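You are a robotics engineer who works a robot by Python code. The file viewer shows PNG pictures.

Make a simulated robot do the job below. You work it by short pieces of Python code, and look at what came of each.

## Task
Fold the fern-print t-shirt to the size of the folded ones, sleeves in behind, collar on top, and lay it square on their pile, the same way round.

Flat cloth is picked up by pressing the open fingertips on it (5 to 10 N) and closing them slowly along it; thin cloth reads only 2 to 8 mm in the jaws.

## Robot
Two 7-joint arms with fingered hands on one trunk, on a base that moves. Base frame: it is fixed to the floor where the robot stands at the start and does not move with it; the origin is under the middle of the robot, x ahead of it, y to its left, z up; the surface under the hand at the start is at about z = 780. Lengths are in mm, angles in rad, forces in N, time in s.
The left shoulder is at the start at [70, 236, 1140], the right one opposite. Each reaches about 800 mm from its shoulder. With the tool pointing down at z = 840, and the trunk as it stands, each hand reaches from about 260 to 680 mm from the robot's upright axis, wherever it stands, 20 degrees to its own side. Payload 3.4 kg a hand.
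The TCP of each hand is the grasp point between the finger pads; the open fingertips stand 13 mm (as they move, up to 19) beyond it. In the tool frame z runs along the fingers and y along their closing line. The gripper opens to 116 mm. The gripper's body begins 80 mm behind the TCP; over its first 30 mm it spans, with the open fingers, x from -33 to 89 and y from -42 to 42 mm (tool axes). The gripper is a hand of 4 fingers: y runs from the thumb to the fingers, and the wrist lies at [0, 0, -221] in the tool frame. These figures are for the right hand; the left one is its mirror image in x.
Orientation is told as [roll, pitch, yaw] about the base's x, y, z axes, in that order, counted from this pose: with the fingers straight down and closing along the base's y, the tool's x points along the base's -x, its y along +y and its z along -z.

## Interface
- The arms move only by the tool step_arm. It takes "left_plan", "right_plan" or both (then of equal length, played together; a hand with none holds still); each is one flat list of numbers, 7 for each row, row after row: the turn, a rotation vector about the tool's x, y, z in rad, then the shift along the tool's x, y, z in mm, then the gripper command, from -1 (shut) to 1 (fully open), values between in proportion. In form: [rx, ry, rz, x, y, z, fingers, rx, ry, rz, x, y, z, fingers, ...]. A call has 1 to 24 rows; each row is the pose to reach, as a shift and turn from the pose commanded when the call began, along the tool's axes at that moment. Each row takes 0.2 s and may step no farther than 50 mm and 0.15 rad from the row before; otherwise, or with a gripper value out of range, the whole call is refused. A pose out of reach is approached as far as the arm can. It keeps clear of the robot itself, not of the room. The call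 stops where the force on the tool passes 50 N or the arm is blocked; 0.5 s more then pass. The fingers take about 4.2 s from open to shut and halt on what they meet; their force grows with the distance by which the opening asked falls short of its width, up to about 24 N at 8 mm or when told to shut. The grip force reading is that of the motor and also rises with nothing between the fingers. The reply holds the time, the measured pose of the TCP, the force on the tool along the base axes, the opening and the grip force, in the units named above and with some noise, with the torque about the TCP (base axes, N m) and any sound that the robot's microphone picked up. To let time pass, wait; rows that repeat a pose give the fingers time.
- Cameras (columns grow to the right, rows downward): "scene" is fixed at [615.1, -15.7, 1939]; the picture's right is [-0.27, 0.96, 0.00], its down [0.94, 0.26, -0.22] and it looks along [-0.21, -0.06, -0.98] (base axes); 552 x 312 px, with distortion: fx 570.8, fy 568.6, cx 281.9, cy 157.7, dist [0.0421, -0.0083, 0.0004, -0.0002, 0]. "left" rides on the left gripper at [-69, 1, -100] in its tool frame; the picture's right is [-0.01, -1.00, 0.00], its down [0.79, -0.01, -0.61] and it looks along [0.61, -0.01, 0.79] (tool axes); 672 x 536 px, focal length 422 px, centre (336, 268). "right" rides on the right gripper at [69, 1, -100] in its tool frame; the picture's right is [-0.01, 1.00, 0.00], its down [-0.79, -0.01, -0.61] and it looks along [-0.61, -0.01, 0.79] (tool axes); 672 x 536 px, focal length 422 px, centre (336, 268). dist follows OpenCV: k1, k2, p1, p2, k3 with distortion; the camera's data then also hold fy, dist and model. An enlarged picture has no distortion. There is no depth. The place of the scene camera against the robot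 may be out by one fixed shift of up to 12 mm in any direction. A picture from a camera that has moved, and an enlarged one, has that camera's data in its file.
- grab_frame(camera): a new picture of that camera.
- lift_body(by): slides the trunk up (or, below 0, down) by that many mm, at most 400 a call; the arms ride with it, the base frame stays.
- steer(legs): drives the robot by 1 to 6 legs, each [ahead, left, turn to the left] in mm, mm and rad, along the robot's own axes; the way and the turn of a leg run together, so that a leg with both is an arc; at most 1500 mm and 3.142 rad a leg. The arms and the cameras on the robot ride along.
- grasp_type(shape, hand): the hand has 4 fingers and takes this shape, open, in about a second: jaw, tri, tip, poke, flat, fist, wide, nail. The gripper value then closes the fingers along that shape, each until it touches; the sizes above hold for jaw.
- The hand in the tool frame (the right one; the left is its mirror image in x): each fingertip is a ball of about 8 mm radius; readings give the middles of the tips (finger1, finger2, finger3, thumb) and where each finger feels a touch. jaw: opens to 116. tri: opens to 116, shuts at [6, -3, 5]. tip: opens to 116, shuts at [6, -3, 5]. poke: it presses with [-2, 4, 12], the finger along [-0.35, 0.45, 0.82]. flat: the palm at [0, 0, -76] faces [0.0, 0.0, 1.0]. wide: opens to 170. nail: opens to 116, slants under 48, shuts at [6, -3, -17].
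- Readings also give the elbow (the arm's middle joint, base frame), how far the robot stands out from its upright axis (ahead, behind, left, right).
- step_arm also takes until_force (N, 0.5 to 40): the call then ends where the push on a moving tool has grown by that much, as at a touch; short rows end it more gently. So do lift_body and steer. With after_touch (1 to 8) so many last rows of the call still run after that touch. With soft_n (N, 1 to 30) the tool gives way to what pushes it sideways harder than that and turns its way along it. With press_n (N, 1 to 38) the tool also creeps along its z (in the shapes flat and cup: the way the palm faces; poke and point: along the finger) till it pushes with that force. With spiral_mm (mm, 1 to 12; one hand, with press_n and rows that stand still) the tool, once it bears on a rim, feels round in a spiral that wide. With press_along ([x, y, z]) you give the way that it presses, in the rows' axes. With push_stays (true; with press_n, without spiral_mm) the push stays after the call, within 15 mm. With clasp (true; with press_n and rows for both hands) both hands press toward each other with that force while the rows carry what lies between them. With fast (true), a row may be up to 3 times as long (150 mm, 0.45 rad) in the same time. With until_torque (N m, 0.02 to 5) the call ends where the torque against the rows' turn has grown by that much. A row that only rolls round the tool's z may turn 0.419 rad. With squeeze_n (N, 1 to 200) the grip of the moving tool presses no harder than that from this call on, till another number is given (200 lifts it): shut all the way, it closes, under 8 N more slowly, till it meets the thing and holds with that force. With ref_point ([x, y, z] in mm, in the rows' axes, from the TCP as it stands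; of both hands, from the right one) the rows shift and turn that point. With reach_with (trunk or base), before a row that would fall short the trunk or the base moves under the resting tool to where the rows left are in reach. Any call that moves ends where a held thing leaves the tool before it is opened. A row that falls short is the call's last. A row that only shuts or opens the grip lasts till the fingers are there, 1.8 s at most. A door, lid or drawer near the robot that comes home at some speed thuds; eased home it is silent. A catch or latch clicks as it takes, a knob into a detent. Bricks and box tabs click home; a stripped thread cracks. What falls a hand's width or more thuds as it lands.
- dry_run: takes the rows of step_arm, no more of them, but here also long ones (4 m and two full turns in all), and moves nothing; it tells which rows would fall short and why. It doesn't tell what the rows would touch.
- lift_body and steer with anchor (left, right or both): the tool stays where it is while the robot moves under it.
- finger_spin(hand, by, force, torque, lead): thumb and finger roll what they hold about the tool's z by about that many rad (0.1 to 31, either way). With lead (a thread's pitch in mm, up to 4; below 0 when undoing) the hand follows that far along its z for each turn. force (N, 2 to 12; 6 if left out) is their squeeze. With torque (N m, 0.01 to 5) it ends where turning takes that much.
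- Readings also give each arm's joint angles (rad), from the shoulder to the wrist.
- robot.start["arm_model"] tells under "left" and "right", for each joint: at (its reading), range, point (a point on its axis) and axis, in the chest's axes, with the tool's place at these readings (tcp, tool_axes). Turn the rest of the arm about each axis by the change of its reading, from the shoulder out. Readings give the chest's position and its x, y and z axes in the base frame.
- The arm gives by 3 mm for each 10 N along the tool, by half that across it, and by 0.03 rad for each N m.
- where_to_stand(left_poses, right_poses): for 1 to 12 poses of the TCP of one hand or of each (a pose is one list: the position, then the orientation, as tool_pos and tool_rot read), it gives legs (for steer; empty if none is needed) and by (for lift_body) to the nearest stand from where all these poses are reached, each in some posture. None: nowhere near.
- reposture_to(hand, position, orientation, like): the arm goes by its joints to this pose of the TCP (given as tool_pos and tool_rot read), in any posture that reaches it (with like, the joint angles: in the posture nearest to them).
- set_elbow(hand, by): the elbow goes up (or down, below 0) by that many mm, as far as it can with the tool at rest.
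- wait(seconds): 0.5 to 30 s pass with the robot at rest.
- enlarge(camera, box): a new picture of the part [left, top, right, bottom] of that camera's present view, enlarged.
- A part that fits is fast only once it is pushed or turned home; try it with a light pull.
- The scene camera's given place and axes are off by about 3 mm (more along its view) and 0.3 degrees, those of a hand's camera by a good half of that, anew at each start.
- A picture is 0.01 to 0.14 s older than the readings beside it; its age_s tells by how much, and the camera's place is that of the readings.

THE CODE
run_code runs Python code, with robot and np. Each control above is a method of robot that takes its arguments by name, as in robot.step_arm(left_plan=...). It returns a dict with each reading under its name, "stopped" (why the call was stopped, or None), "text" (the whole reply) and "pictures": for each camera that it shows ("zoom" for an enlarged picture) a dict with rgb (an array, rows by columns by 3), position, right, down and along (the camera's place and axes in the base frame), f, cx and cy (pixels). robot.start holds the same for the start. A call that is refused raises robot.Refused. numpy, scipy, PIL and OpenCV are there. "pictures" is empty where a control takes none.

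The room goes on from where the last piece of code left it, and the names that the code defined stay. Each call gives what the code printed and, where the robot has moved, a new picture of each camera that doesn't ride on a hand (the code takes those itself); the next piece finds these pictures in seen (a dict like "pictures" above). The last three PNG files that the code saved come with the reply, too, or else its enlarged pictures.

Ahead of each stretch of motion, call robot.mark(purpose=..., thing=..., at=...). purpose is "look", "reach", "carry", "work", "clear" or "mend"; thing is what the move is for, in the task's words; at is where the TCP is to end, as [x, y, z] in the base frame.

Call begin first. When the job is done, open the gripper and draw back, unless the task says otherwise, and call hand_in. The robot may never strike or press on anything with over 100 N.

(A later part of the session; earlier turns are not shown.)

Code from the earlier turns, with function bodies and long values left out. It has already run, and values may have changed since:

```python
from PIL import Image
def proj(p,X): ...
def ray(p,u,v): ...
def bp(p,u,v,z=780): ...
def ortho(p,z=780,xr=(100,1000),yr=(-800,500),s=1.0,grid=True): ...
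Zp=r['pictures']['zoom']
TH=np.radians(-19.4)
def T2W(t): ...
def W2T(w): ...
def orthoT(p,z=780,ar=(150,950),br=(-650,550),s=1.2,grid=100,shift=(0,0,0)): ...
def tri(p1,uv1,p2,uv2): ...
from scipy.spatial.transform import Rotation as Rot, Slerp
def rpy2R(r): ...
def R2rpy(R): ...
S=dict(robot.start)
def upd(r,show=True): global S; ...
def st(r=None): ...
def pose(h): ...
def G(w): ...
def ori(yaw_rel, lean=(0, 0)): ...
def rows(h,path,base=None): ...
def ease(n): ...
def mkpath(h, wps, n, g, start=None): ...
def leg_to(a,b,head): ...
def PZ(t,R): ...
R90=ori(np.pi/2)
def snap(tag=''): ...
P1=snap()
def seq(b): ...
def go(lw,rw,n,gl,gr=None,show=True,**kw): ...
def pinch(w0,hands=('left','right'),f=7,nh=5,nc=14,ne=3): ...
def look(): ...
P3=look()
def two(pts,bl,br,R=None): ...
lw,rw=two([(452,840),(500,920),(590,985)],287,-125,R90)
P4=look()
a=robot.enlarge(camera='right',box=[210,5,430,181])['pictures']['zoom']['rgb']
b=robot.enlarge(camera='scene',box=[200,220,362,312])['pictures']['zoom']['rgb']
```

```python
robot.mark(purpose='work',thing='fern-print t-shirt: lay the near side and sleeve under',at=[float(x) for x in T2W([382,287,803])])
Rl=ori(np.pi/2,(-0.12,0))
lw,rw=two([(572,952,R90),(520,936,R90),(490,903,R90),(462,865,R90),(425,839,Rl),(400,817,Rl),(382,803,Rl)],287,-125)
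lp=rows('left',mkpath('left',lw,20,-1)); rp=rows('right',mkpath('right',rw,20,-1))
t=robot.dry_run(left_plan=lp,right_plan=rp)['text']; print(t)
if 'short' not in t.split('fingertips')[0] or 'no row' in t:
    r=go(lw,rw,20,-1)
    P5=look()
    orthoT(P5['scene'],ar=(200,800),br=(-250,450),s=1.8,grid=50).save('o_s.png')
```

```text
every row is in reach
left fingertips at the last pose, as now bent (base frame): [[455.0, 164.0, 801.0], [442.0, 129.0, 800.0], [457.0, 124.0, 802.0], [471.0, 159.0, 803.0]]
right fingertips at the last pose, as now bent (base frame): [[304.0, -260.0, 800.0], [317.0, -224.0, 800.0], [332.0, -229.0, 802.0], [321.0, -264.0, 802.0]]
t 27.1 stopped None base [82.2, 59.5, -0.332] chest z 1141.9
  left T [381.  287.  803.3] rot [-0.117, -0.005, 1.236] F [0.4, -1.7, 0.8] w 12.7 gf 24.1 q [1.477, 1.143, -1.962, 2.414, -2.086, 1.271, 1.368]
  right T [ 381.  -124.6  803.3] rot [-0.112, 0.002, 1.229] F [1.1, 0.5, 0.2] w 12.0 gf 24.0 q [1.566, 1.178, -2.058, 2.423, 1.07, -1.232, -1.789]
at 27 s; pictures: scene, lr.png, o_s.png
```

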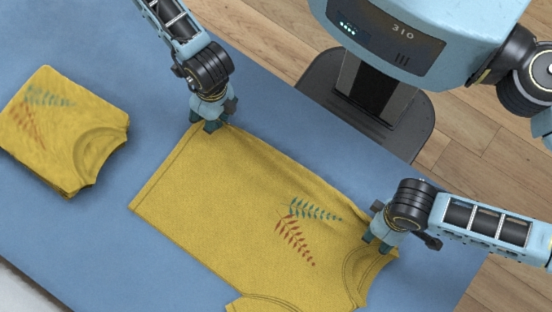

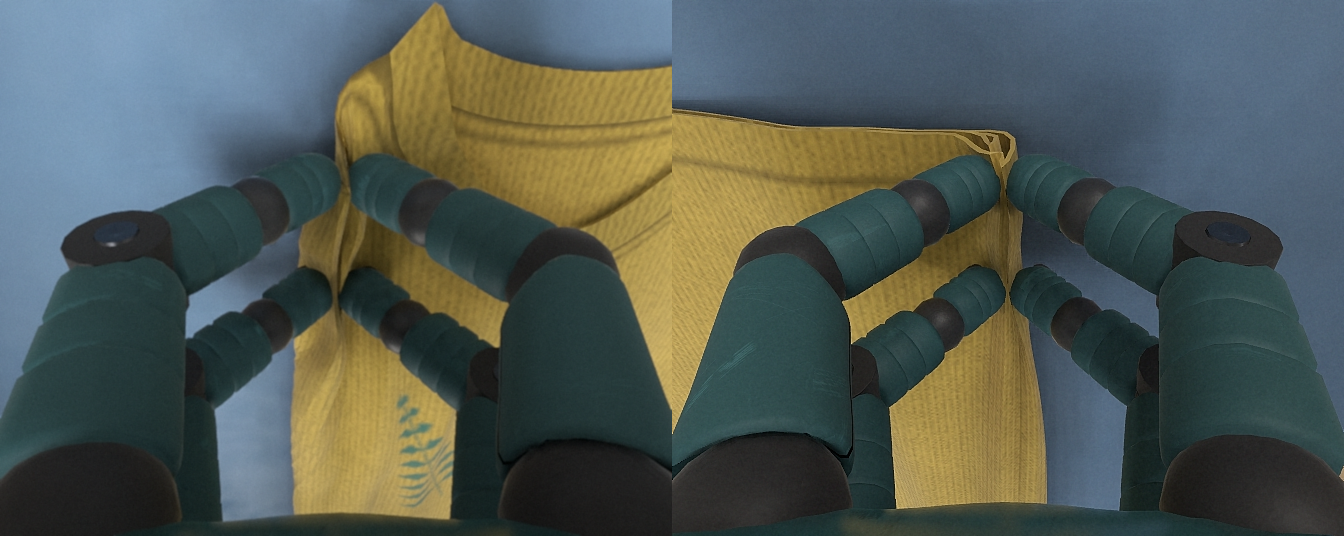

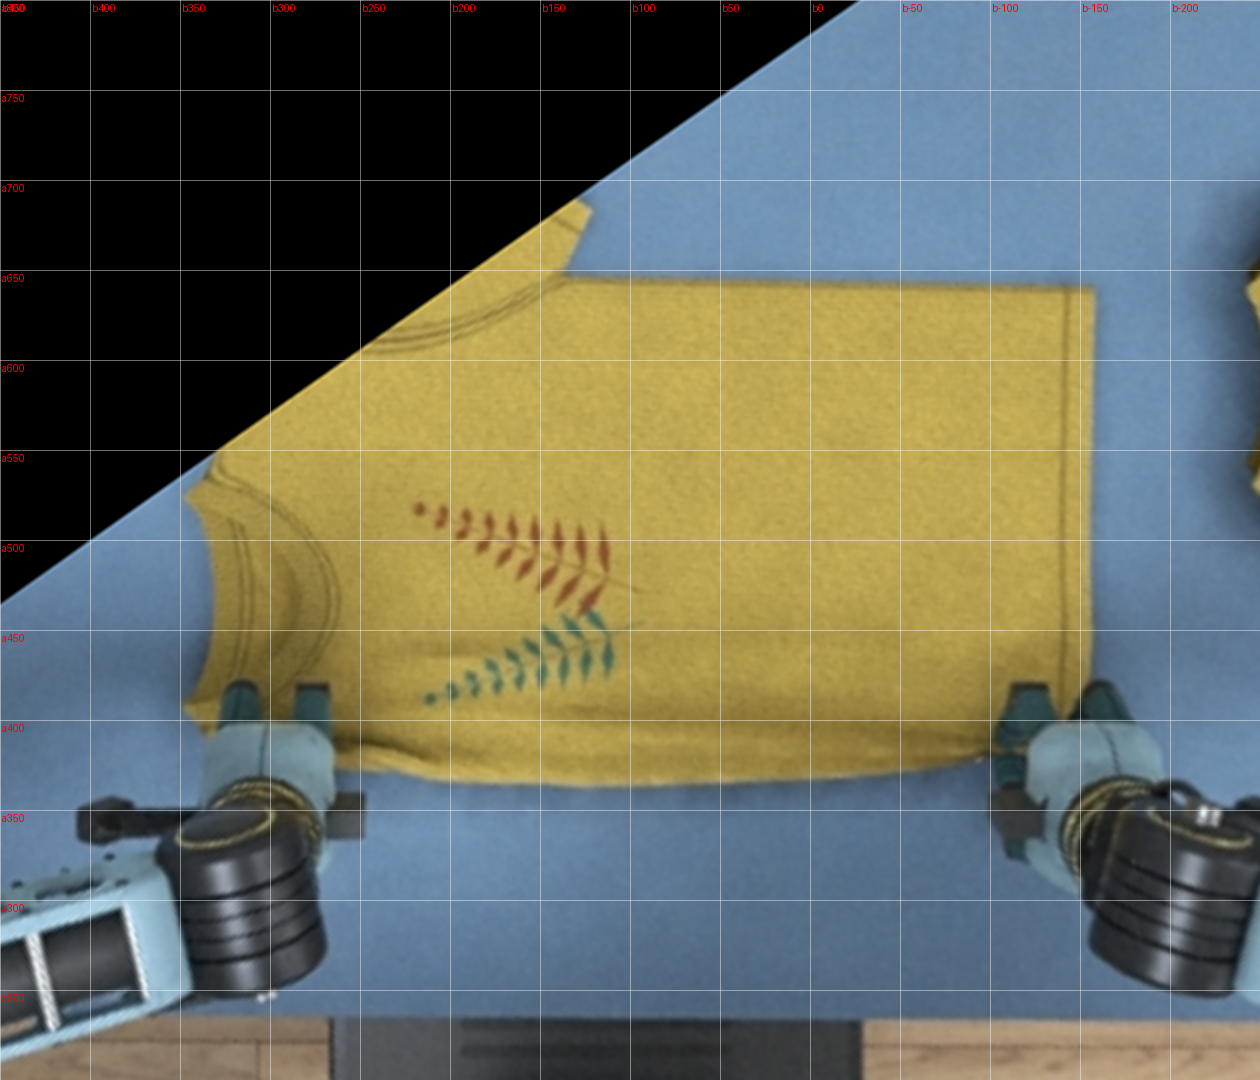

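```python
robot.mark(purpose='clear',thing='fern-print t-shirt, near fold',at=[float(x) for x in T2W([381,287,850])])
def release(hs,w=36,n=6,up=(0,0,4)):
    a={}
    for h in hs:
        p,R=pose(h)
        a[h+'_plan']=rows(h,[(p+T2W(up)*(i+1)/n,R,G(w*(i+1)/n)) for i in range(n)])
    return a
def chain(h,parts):
    out=[]; cur=pose(h)
    for wps,n,g in parts:
        seg=mkpath(h,wps,n,g,start=cur); out+=seg; cur=(seg[-1][0],seg[-1][1])
    return out
def gl(w0,w1,n): return [G(x) for x in np.linspace(w0,w1,n+1)[1:]]
pl=chain('left',[([([379,287,806],Rl)],7,gl(0,40,7)),([([380,287,845],Rl),([470,286,860],R90),([561,284,832],R90)],13,G(48))])
pr=chain('right',[([([379,-125,806],Rl)],7,gl(0,40,7)),([([380,-125,845],Rl),([470,-126,860],R90),([553,-127,832],R90)],13,G(48))])
print(robot.dry_run(left_plan=rows('left',pl),right_plan=rows('right',pr))['text'])
r=upd(robot.step_arm(left_plan=rows('left',pl),right_plan=rows('right',pr)))
P6=look()
orthoT(P6['scene'],z=784,ar=(200,800),br=(-250,450),s=1.8,grid=50).save('o_s.png')
Image.fromarray(np.hstack([np.array(orthoT(P6['left'],z=784,ar=(400,750),br=(100,400),s=2,grid=50)),np.array(orthoT(P6['right'],z=784,ar=(400,750),br=(-250,50),s=2,grid=50))])).save('o_lr.png')
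```

```text
every row is in reach
left fingertips at the last pose, as now bent (base frame): [[624.0, 102.0, 830.0], [610.0, 66.0, 830.0], [625.0, 61.0, 830.0], [640.0, 96.0, 830.0]]
right fingertips at the last pose, as now bent (base frame): [[465.0, -319.0, 831.0], [478.0, -283.0, 831.0], [493.0, -288.0, 831.0], [482.0, -324.0, 831.0]]
t 32.1 stopped None base [82.2, 59.5, -0.332] chest z 1139.4
  left T [561.1 284.1 832.1] rot [0.002, 0.002, 1.234] F [0.4, -0.3, 0.5] w 47.7 gf 0.1 q [1.578, 0.742, -1.836, 1.6, -1.573, 1.307, 0.857]
  right T [ 553.3 -127.3  833.4] rot [-0.007, 0.002, 1.23] F [-0.2, 0.3, -0.2] w 47.2 gf 0.1 q [1.641, 0.803, -1.915, 1.665, 1.583, -1.269, -2.281]
at 32 s; pictures: scene, lr.png, o_s.png, o_lr.png
```

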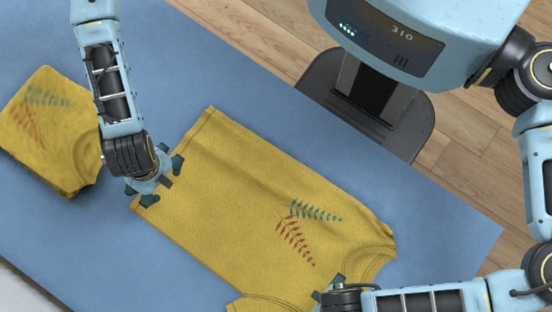

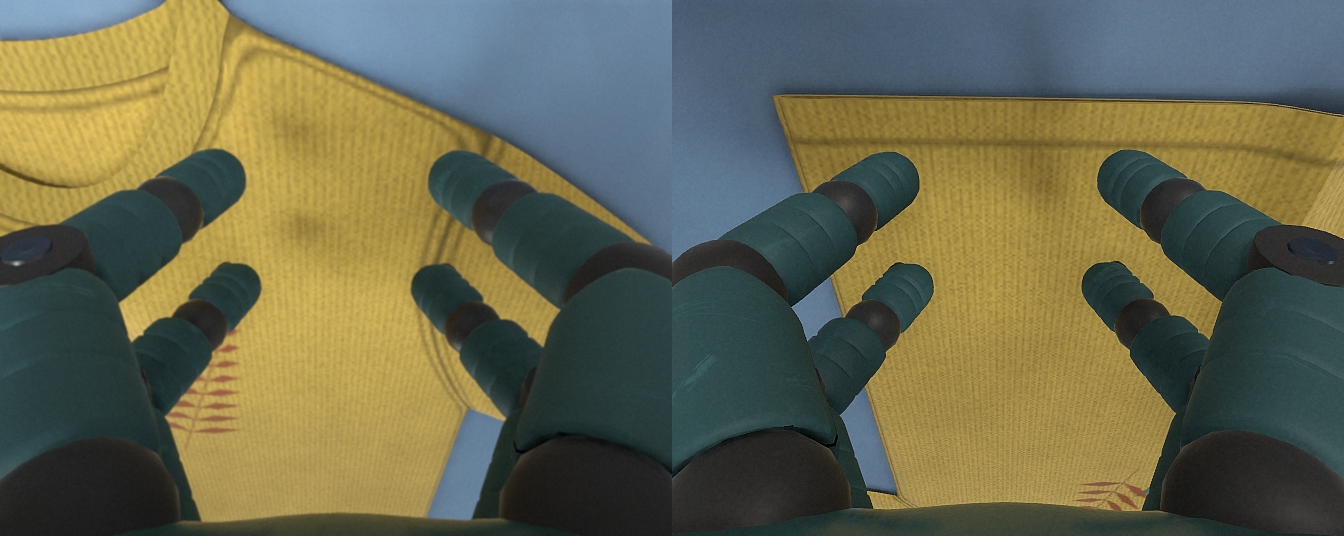

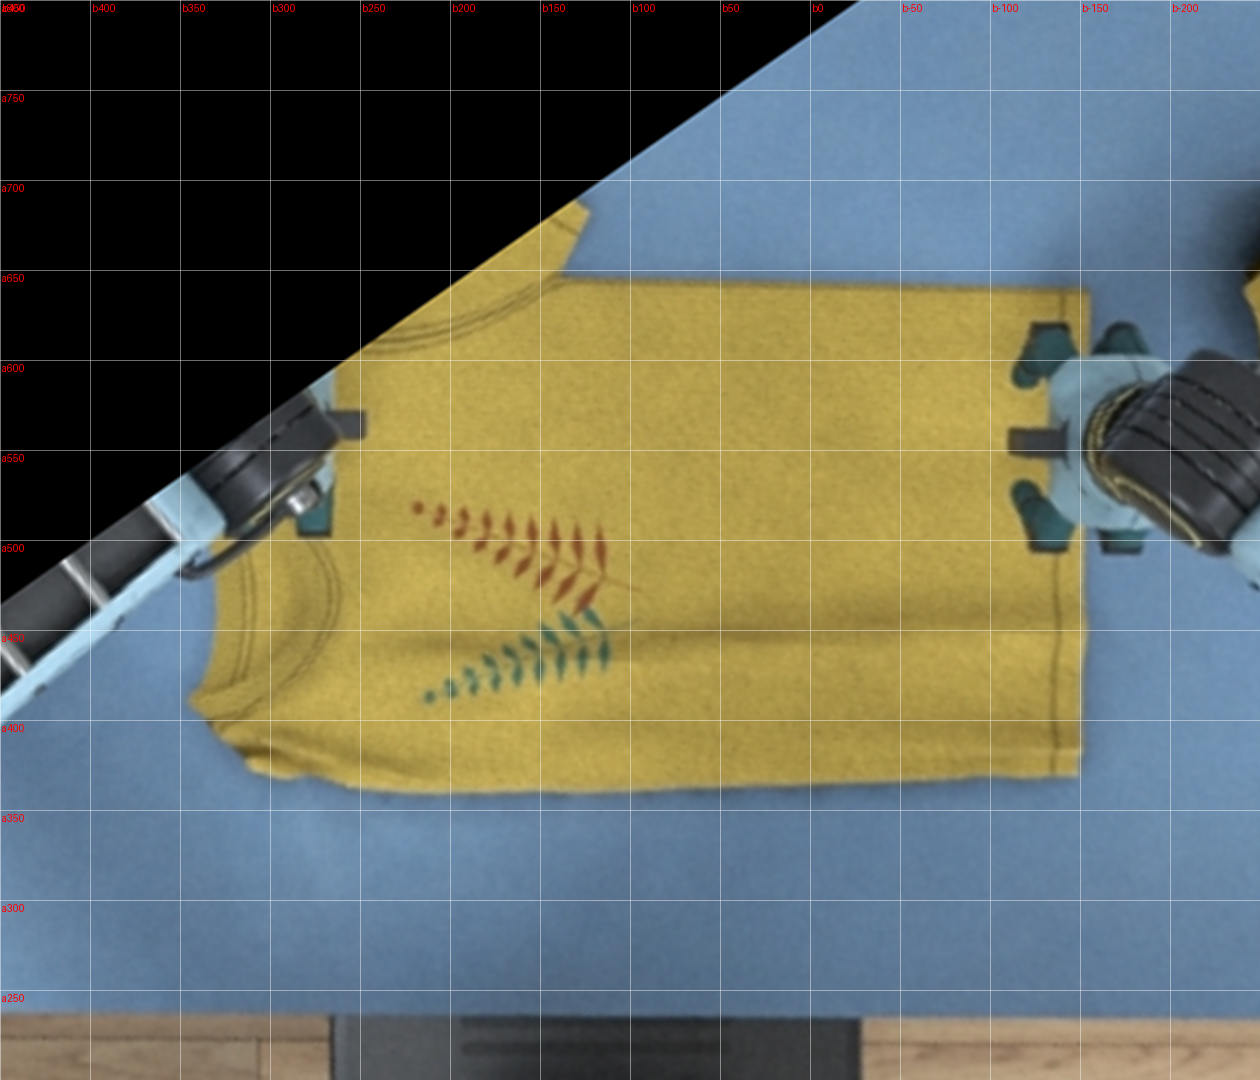

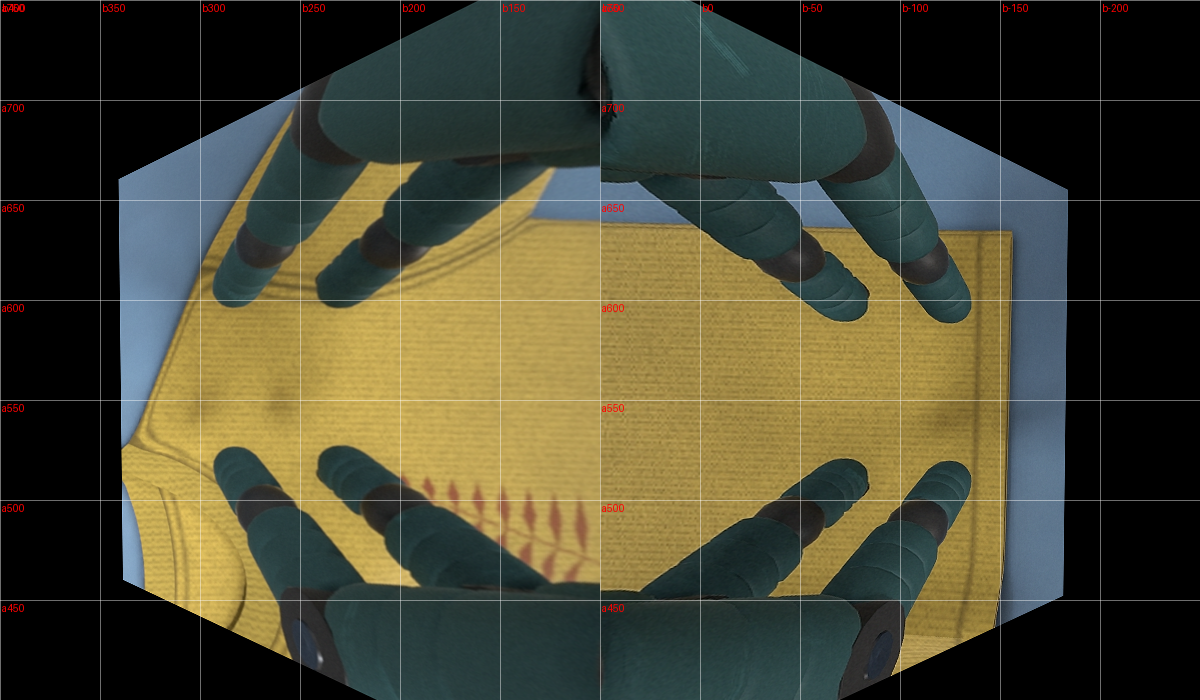

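```python
robot.mark(purpose='reach',thing='fern-print t-shirt, far side at shoulder and hem',at=[float(x) for x in T2W([559,284,796])])
r=go([([559,284,806],R90),([559,284,790],R90)],[([552,-126,806],R90),([552,-126,790],R90)],8,G(48),until_force=4)
def pinch2(w0,dy,hands=('left','right'),f=7,nh=4,nc=14,ne=3):
    gs=[G(w0)]*nh+list(np.linspace(G(w0),-1,nc+1)[1:])+[-1]*ne
    ys=[0]*nh+list(np.linspace(0,dy,nc+1)[1:])+[dy]*ne
    pl=[float(x) for g,y in zip(gs,ys) for x in [0,0,0,0,y,0,g]]
    return upd(robot.step_arm(**{h+'_plan':pl for h in hands},press_n=f))
if max(S['left_tool_pos'][2],S['right_tool_pos'][2])<803:
    robot.mark(purpose='work',thing='fern-print t-shirt: pinch the far fold line',at=[float(x) for x in T2W([537,284,794])])
    r=pinch2(48,22)
P7=look()
orthoT(P7['scene'],z=784,ar=(200,800),br=(-250,450),s=1.8,grid=50).save('o_s.png')
a=robot.enlarge(camera='right',box=[250,90,410,218])['pictures']['zoom']['rgb']
b=robot.enlarge(camera='left',box=[220,40,460,232])['pictures']['zoom']['rgb']
Image.fromarray(np.hstack([b,a])).save('z1.png')
```

```text
t 34.6 stopped stopped in row 8 (right hand): the force on the tool changed by as much as was asked; the commanded pose now lies on the row's line, as far along as the tool got base [82.2, 59.5, -0.332] chest z 1139.2
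  left T [559.4 284.  796. ] rot [0.0, 0.003, 1.234] F [0.6, -0.5, 1.5] w 48.0 gf 0.1 q [1.51, 0.719, -1.857, 1.562, -1.618, 1.241, 0.855]
  right T [ 551.9 -125.6  795.9] rot [0.0, -0.002, 1.236] F [0.1, -0.1, 1.5] w 47.9 gf 0.1 q [1.559, 0.773, -1.925, 1.618, 1.543, -1.204, -2.288]
t 39.0 stopped None base [82.2, 59.5, -0.33] chest z 1139.4
  left T [538.5 283.7 793. ] rot [-0.003, 0.003, 1.236] F [2.5, -1.0, 7.2] w 15.1 gf 24.3 q [1.508, 0.77, -1.869, 1.667, -1.655, 1.229, 0.916]
  right T [ 530.1 -125.6  792.9] rot [-0.005, -0.004, 1.236] F [2.5, -0.5, 6.9] w 15.0 gf 23.3 q [1.557, 0.827, -1.934, 1.723, 1.499, -1.196, -2.229]
at 39 s; pictures: scene, lr.png, o_s.png, z1.png
```

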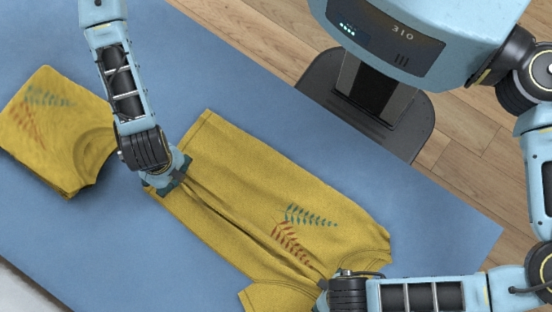

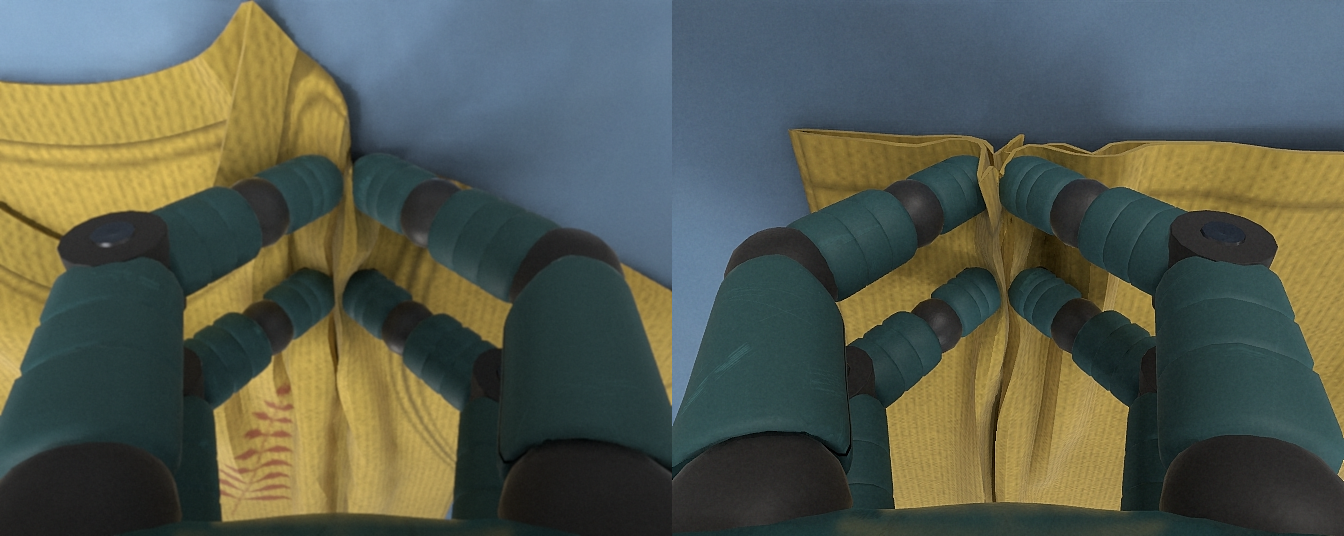

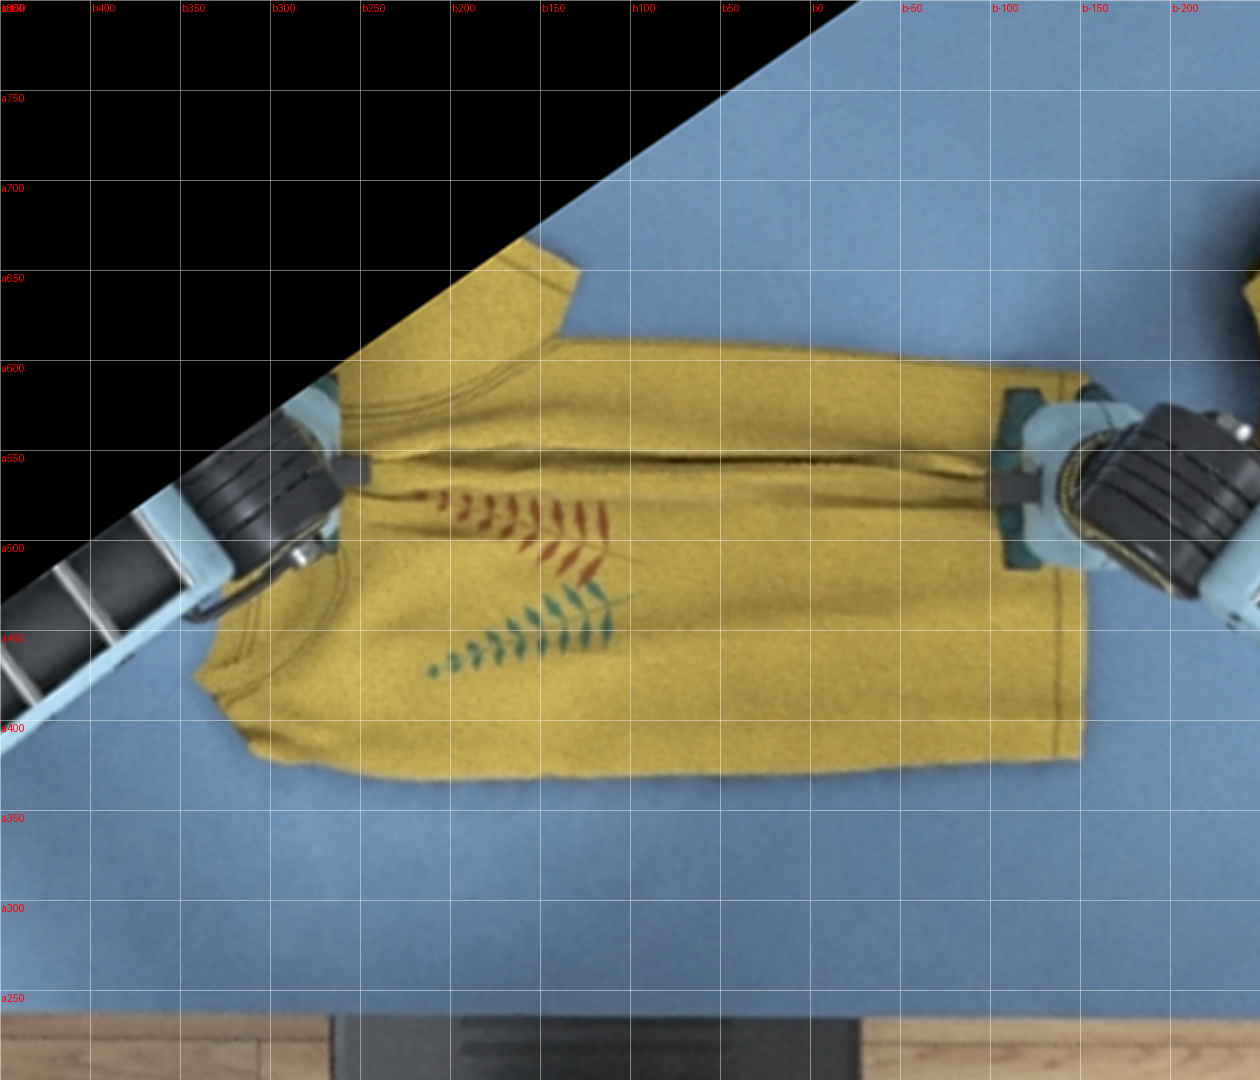

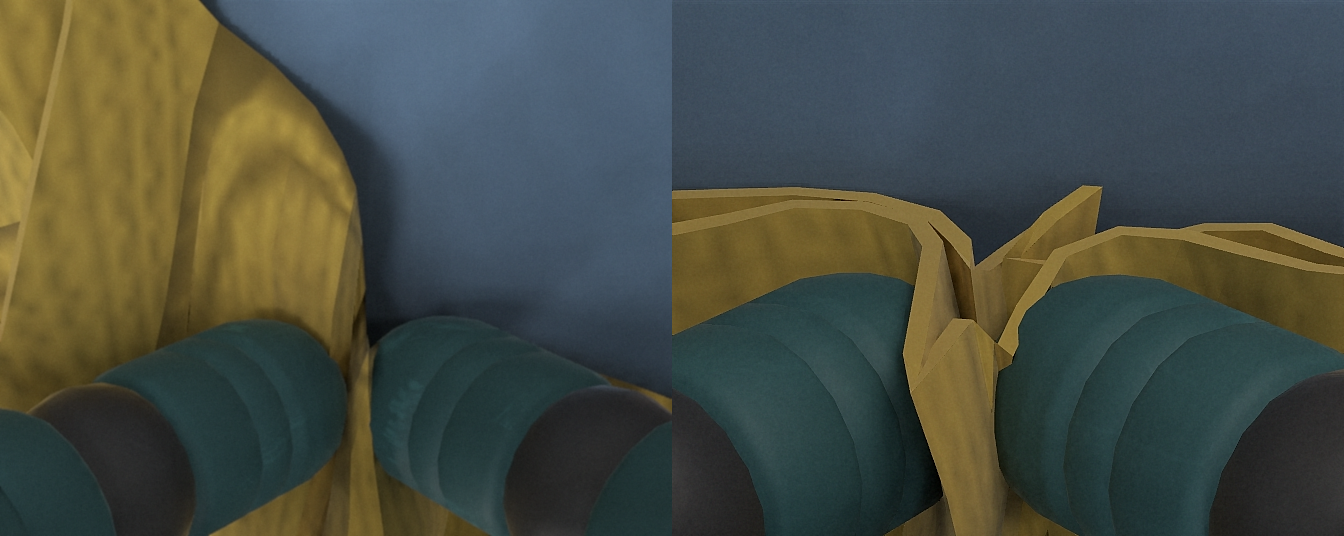

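```python
robot.mark(purpose='work',thing='fern-print t-shirt: fold the far side and sleeve in behind',at=[float(x) for x in T2W([352,285,957])])
def RL(l): return ori(np.pi/2,(l,0))
pts=[(512,843,RL(.05)),(473,893,RL(.15)),(428,931,RL(.25)),(380,953,RL(.33)),(352,957,RL(.35))]
lw=[([a+2,285,z],R) for a,z,R in pts]; rw=[([a-2,-128,z],R) for a,z,R in pts]
t=robot.dry_run(left_plan=rows('left',mkpath('left',lw,16,-1)),right_plan=rows('right',mkpath('right',rw,16,-1)))['text']; print(t)
if t.startswith('every row'):
    r=go(lw,rw,16,-1)
    P8=look()
    orthoT(P8['scene'],z=784,ar=(200,800),br=(-250,450),s=1.8,grid=50).save('o_s.png')
```

```text
every row is in reach
left fingertips at the last pose, as now bent (base frame): [[429.0, 172.0, 955.0], [415.0, 137.0, 956.0], [429.0, 132.0, 949.0], [442.0, 167.0, 949.0]]
right fingertips at the last pose, as now bent (base frame): [[277.0, -253.0, 956.0], [287.0, -216.0, 956.0], [302.0, -221.0, 950.0], [291.0, -257.0, 949.0]]
t 42.9 stopped None base [82.2, 59.5, -0.332] chest z 1138.9
  left T [353.1 285.7 954.2] rot [0.349, -0.007, 1.23] F [0.1, -0.6, 0.3] w 13.6 gf 23.8 q [1.792, 1.075, -1.723, 2.236, -1.147, 1.688, 1.161]
  right T [ 350.6 -127.3  955.2] rot [0.354, 0.0, 1.231] F [0.5, 0.2, -0.4] w 14.5 gf 23.8 q [1.845, 1.136, -1.773, 2.255, 2.005, -1.691, -2.018]
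at 43 s; pictures: scene, lr.png, o_s.png
```

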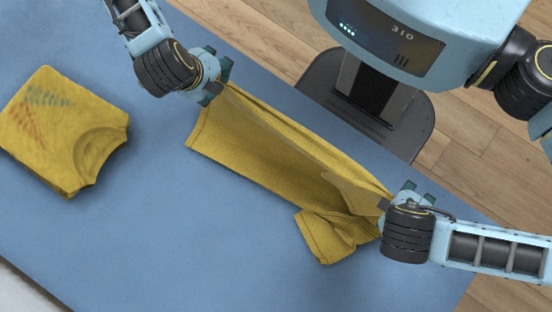

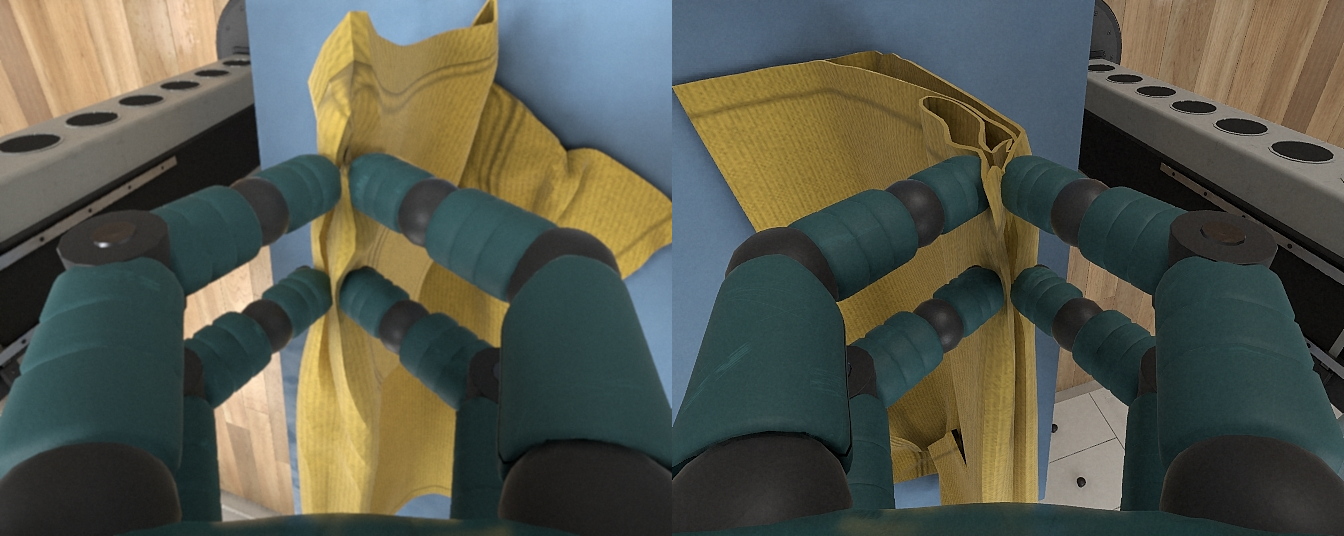

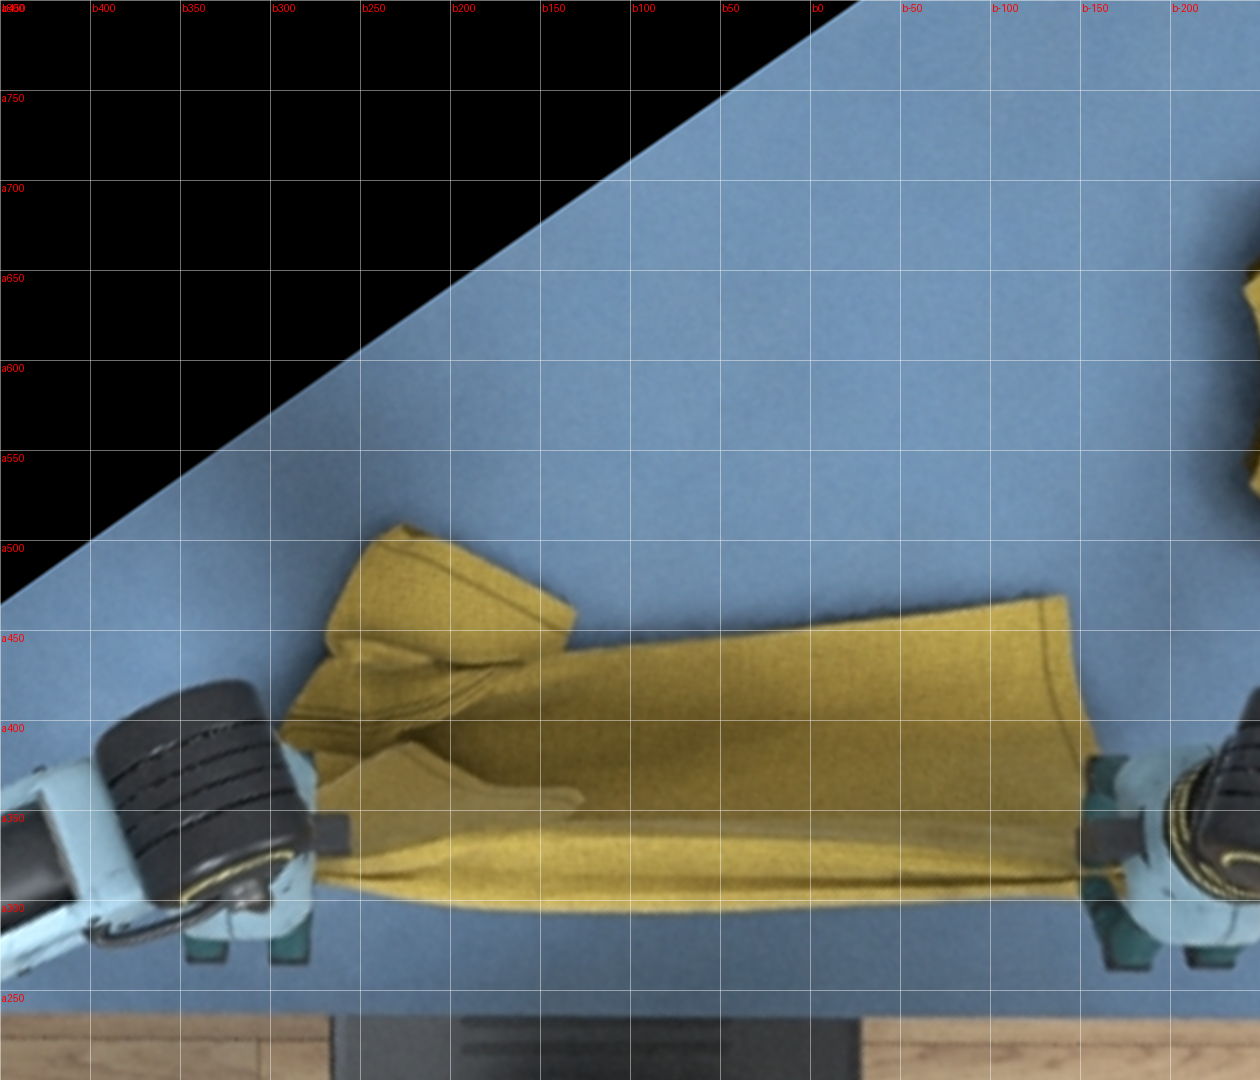

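```python
Zs=robot.enlarge(camera='scene',box=[270,160,430,275])['pictures']['zoom']
orthoT(Zs,z=786,ar=(280,560),br=(50,350),s=3.5,grid=50).save('z2.png')
a=robot.enlarge(camera='right',box=[150,350,380,534])['pictures']['zoom']['rgb']
b=robot.enlarge(camera='left',box=[380,0,672,233])['pictures']['zoom']['rgb']
Image.fromarray(np.hstack([b,a])).save('z1.png')
print(tri(P8['scene'],proj(P8['scene'],T2W([387,222,784]))[0],P8['right'],(291,482)))
print(tri(P8['scene'],proj(P8['scene'],T2W([387,222,784]))[0],P8['left'],(465,190)))
print(tri(P8['scene'],proj(P8['scene'],T2W([468,-142,784]))[0],P8['right'],(1,85)))
```

```text
(array([378.3, 220.9, 839.8]), np.float64(36.0))
(array([382.9, 222.1, 767.5]), np.float64(2.6))
(array([ 466.6, -143. ,  778.3]), np.float64(2.2))
at 44 s; pictures: z2.png, z1.png
```

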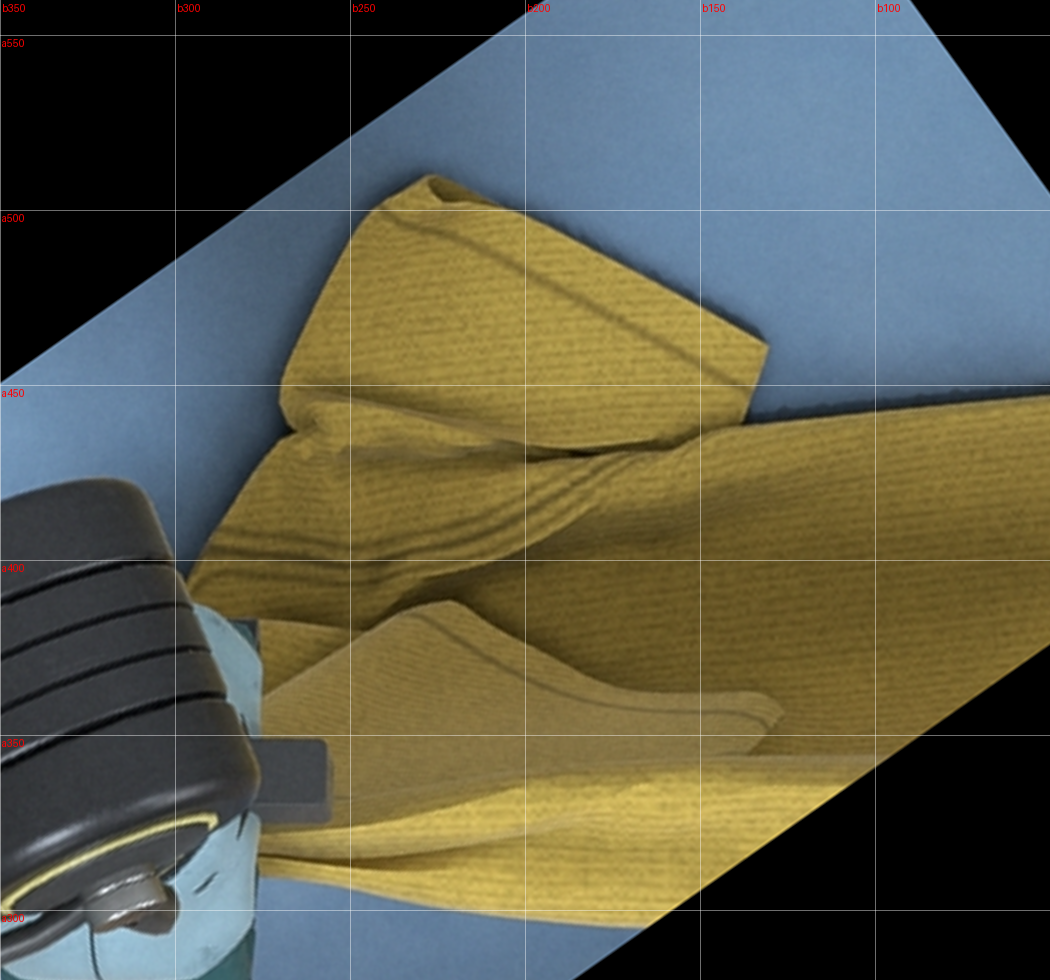

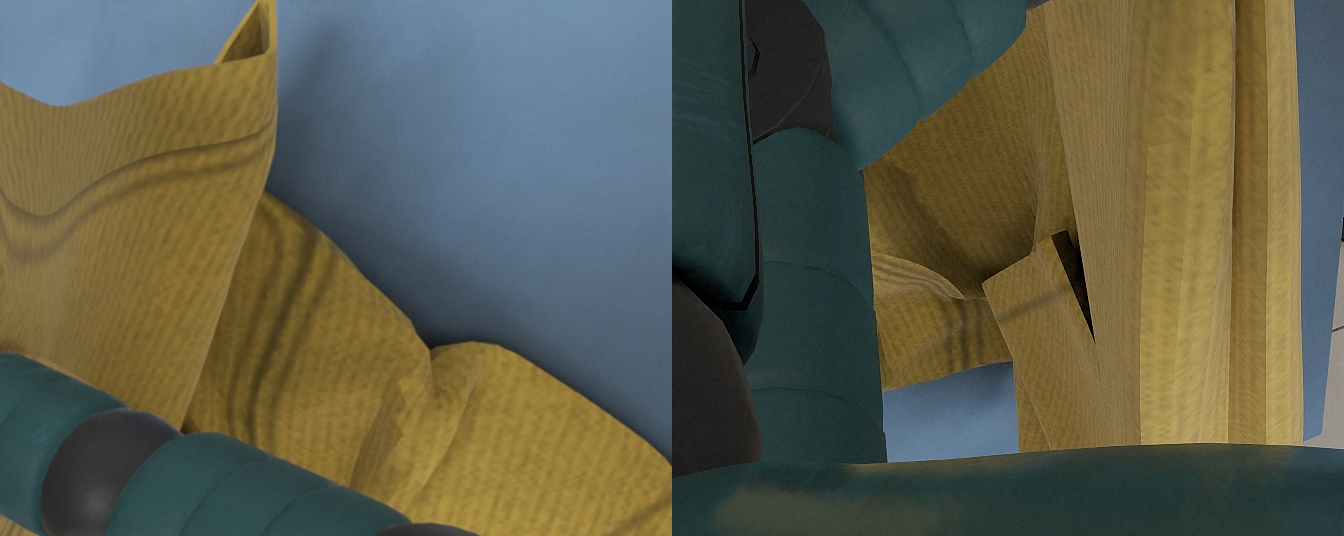

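```python
robot.mark(purpose='work',thing='fern-print t-shirt: lay the far side and sleeve under',at=[float(x) for x in T2W([541,285,806])])
Rf=RL(.35)
pts=[(392,940),(427,903),(462,864),(500,833),(525,815),(541,806)]
lw=[([a,285,z],Rf) for a,z in pts]; rw=[([a,-128,z],Rf) for a,z in pts]
r=go(lw,rw,18,-1)
P9=look()
orthoT(P9['scene'],z=788,ar=(200,800),br=(-250,450),s=1.8,grid=50).save('o_s.png')
```

```text
t 47.7 stopped None base [82.2, 59.5, -0.332] chest z 1138.7
  left T [541.2 284.  805.8] rot [0.353, 0.002, 1.23] F [0.3, 0.2, 0.6] w 13.6 gf 23.6 q [1.461, 0.55, -1.799, 1.216, -1.346, 1.548, 0.634]
  right T [ 541.2 -128.7  805.2] rot [0.351, 0.005, 1.23] F [0.5, 0.5, 0.0] w 14.5 gf 24.5 q [1.501, 0.59, -1.866, 1.237, 1.831, -1.52, -2.527]
at 48 s; pictures: scene, lr.png, o_s.png
```

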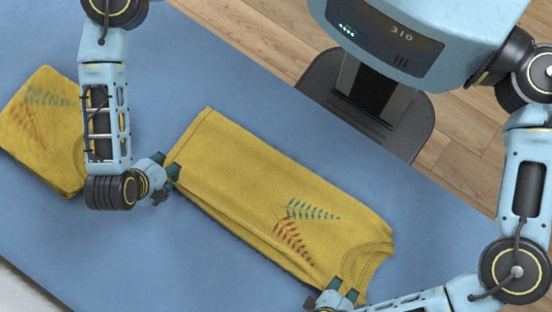

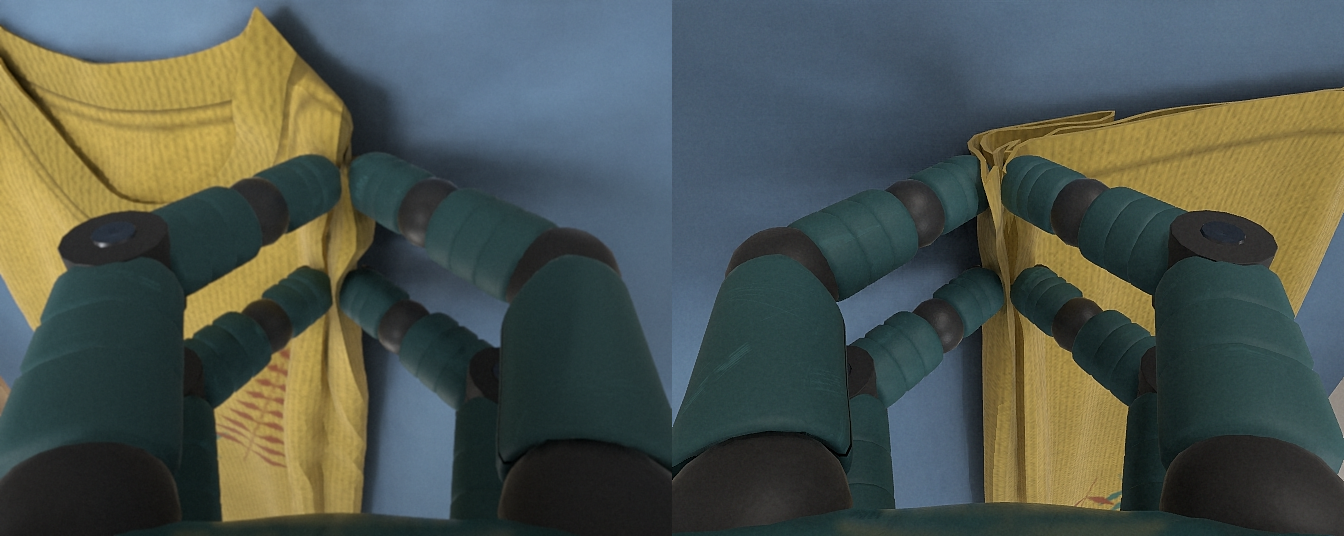

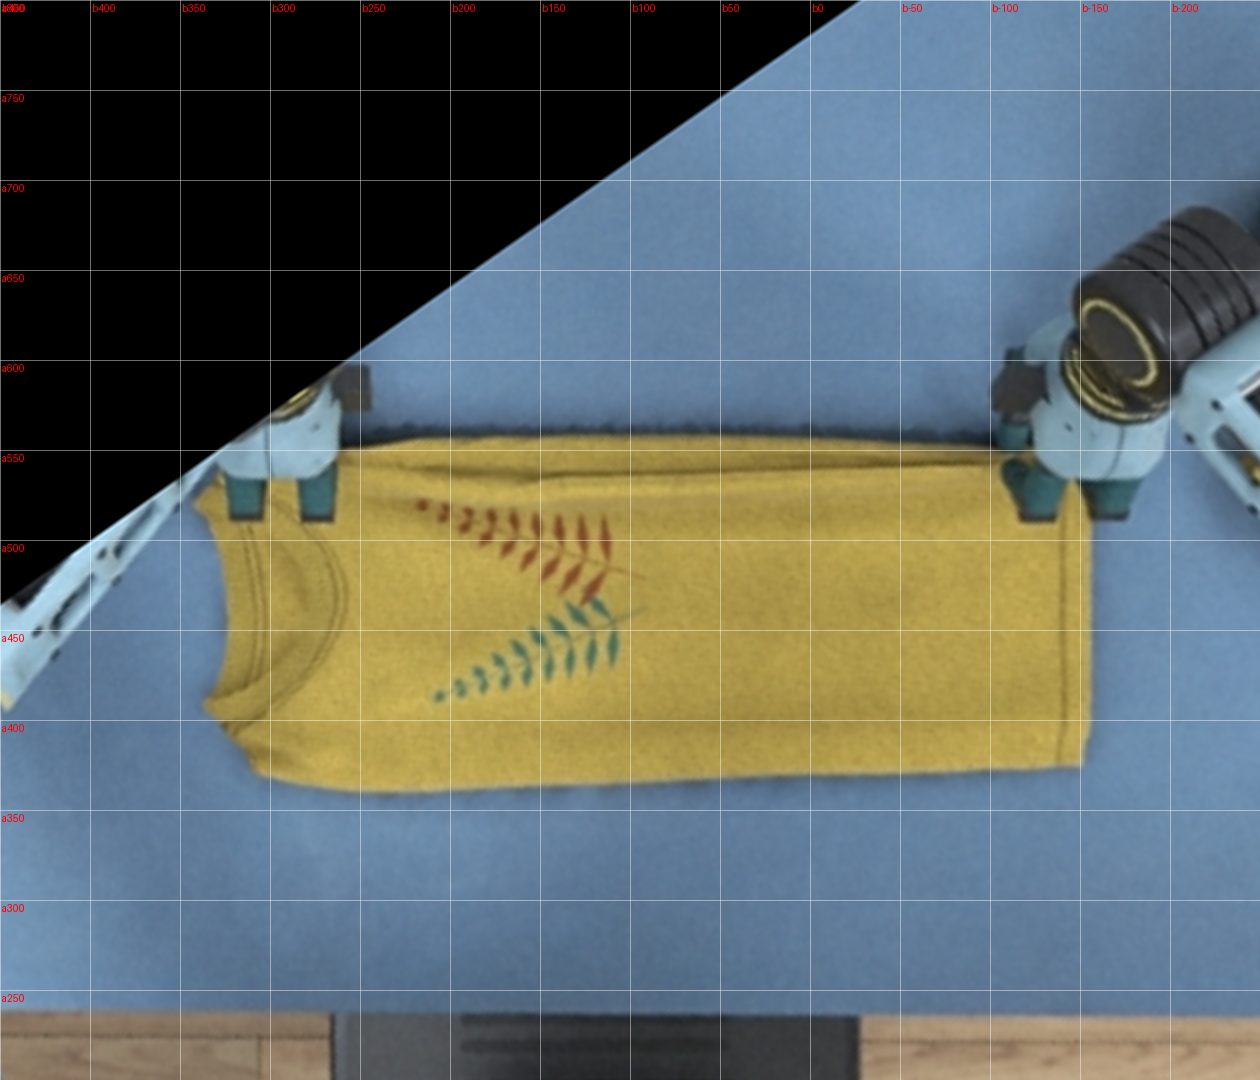

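```python
SH=T2W([4.5,1,0])  # scene camera reads this much too far
Zp2=robot.enlarge(camera='scene',box=[0,50,150,215])['pictures']['zoom']
orthoT(Zp,z=800,ar=(440,740),br=(-540,-190),s=3,grid=25,shift=-T2W([1.5,0,0])).save('o_p.png')
orthoT(P1['right'],z=800,ar=(440,740),br=(-540,-190),s=3,grid=25).save('o_p2.png')
R00=ori(0)
def cur_stand():
    x,y,h=S['robot x, y, heading']; return np.array([x,y,0.]),h
def via_stand(t,R,stand):
    c,h=cur_stand(); Q=Rot.from_euler('z',h-(TH+stand[2])).as_matrix()
    return c+Q@(T2W(t)-T2W([stand[0],stand[1],0])),Q@R
def test(stand):
    out={}
    for h,a0,a1 in(('left',525,656),('right',392,524)):
        pts=[(T2W([a0,84,860]),R00),(T2W([a0,84,800]),R00),(T2W([a0,84,1060]),R00)]
        pts+=[via_stand([a1,b,z],ori(0,(0,l)),stand)for b,z,l in[(-200,1050,0),(-230,1005,0),(-350,920,-.15),(-464,825,-.3),(-480,900,-.3)]]
        out[h+'_plan']=rows(h,[(p,R,0) for p,R in pts])
    print(stand,robot.dry_run(**out)['text'].split('left fingertips')[0])
for s_ in[(170,-350,-.14),(150,-350,-.2),(150,-320,-.26),(160,-400,0)]: test(s_)
Lp=[PZ([656,b,z],ori(0,(0,l))) for b,z,l in[(-200,1050,0),(-464,825,-.3),(-480,900,-.3)]]
Rp=[PZ([524,b,z],ori(0,(0,l))) for b,z,l in[(-200,1050,0),(-464,825,-.3),(-480,900,-.3)]]
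print(robot.where_to_stand(left_poses=Lp,right_poses=Rp)['text'])
```

```text
(170, -350, -0.14) right hand would fall short: row 4 (row 4: the arm would meet the robot's body; short by 8.0 mm and 0.0 rad; another posture of the arm reaches the last pose; with reach_with the robot looks for a place from which the rows are in reach)

(150, -350, -0.2) right hand would fall short: row 4, 5 (row 4: the arm would meet the robot's body; short by 33.0 mm and 0.035 rad; another posture of the arm reaches the last pose; with reach_with the robot looks for a place from which the rows are in reach)

(150, -320, -0.26) right hand would fall short: row 4, 5 (row 4: the arm would meet the robot's body; short by 22.0 mm and 0.035 rad; another posture of the arm reaches the last pose; with reach_with the robot looks for a place from which the rows are in reach)

(160, -400, 0) left hand would fall short: row 8 (row 8: joint 2 at its end (1 is at the shoulder); short by 29.0 mm and 0.0 rad; no clear posture reaches the last pose from here; it does with the base 100.0 mm ahead and 0.0 to the left; it does with the tool turned by [-0.244, 0.087, 0.0] rad about the base axes; with reach_with the robot looks for a place from which the rows are in reach)
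right hand would fall short: row 4 (row 4: the arm would meet the robot's body; short by 15.0 mm and 0.0 rad; another posture of the arm reaches the last pose; with reach_with the robot looks for a place from which the rows are in reach)

legs: None
by: None
at 48 s; pictures: scene, o_p.png, o_p2.png
```

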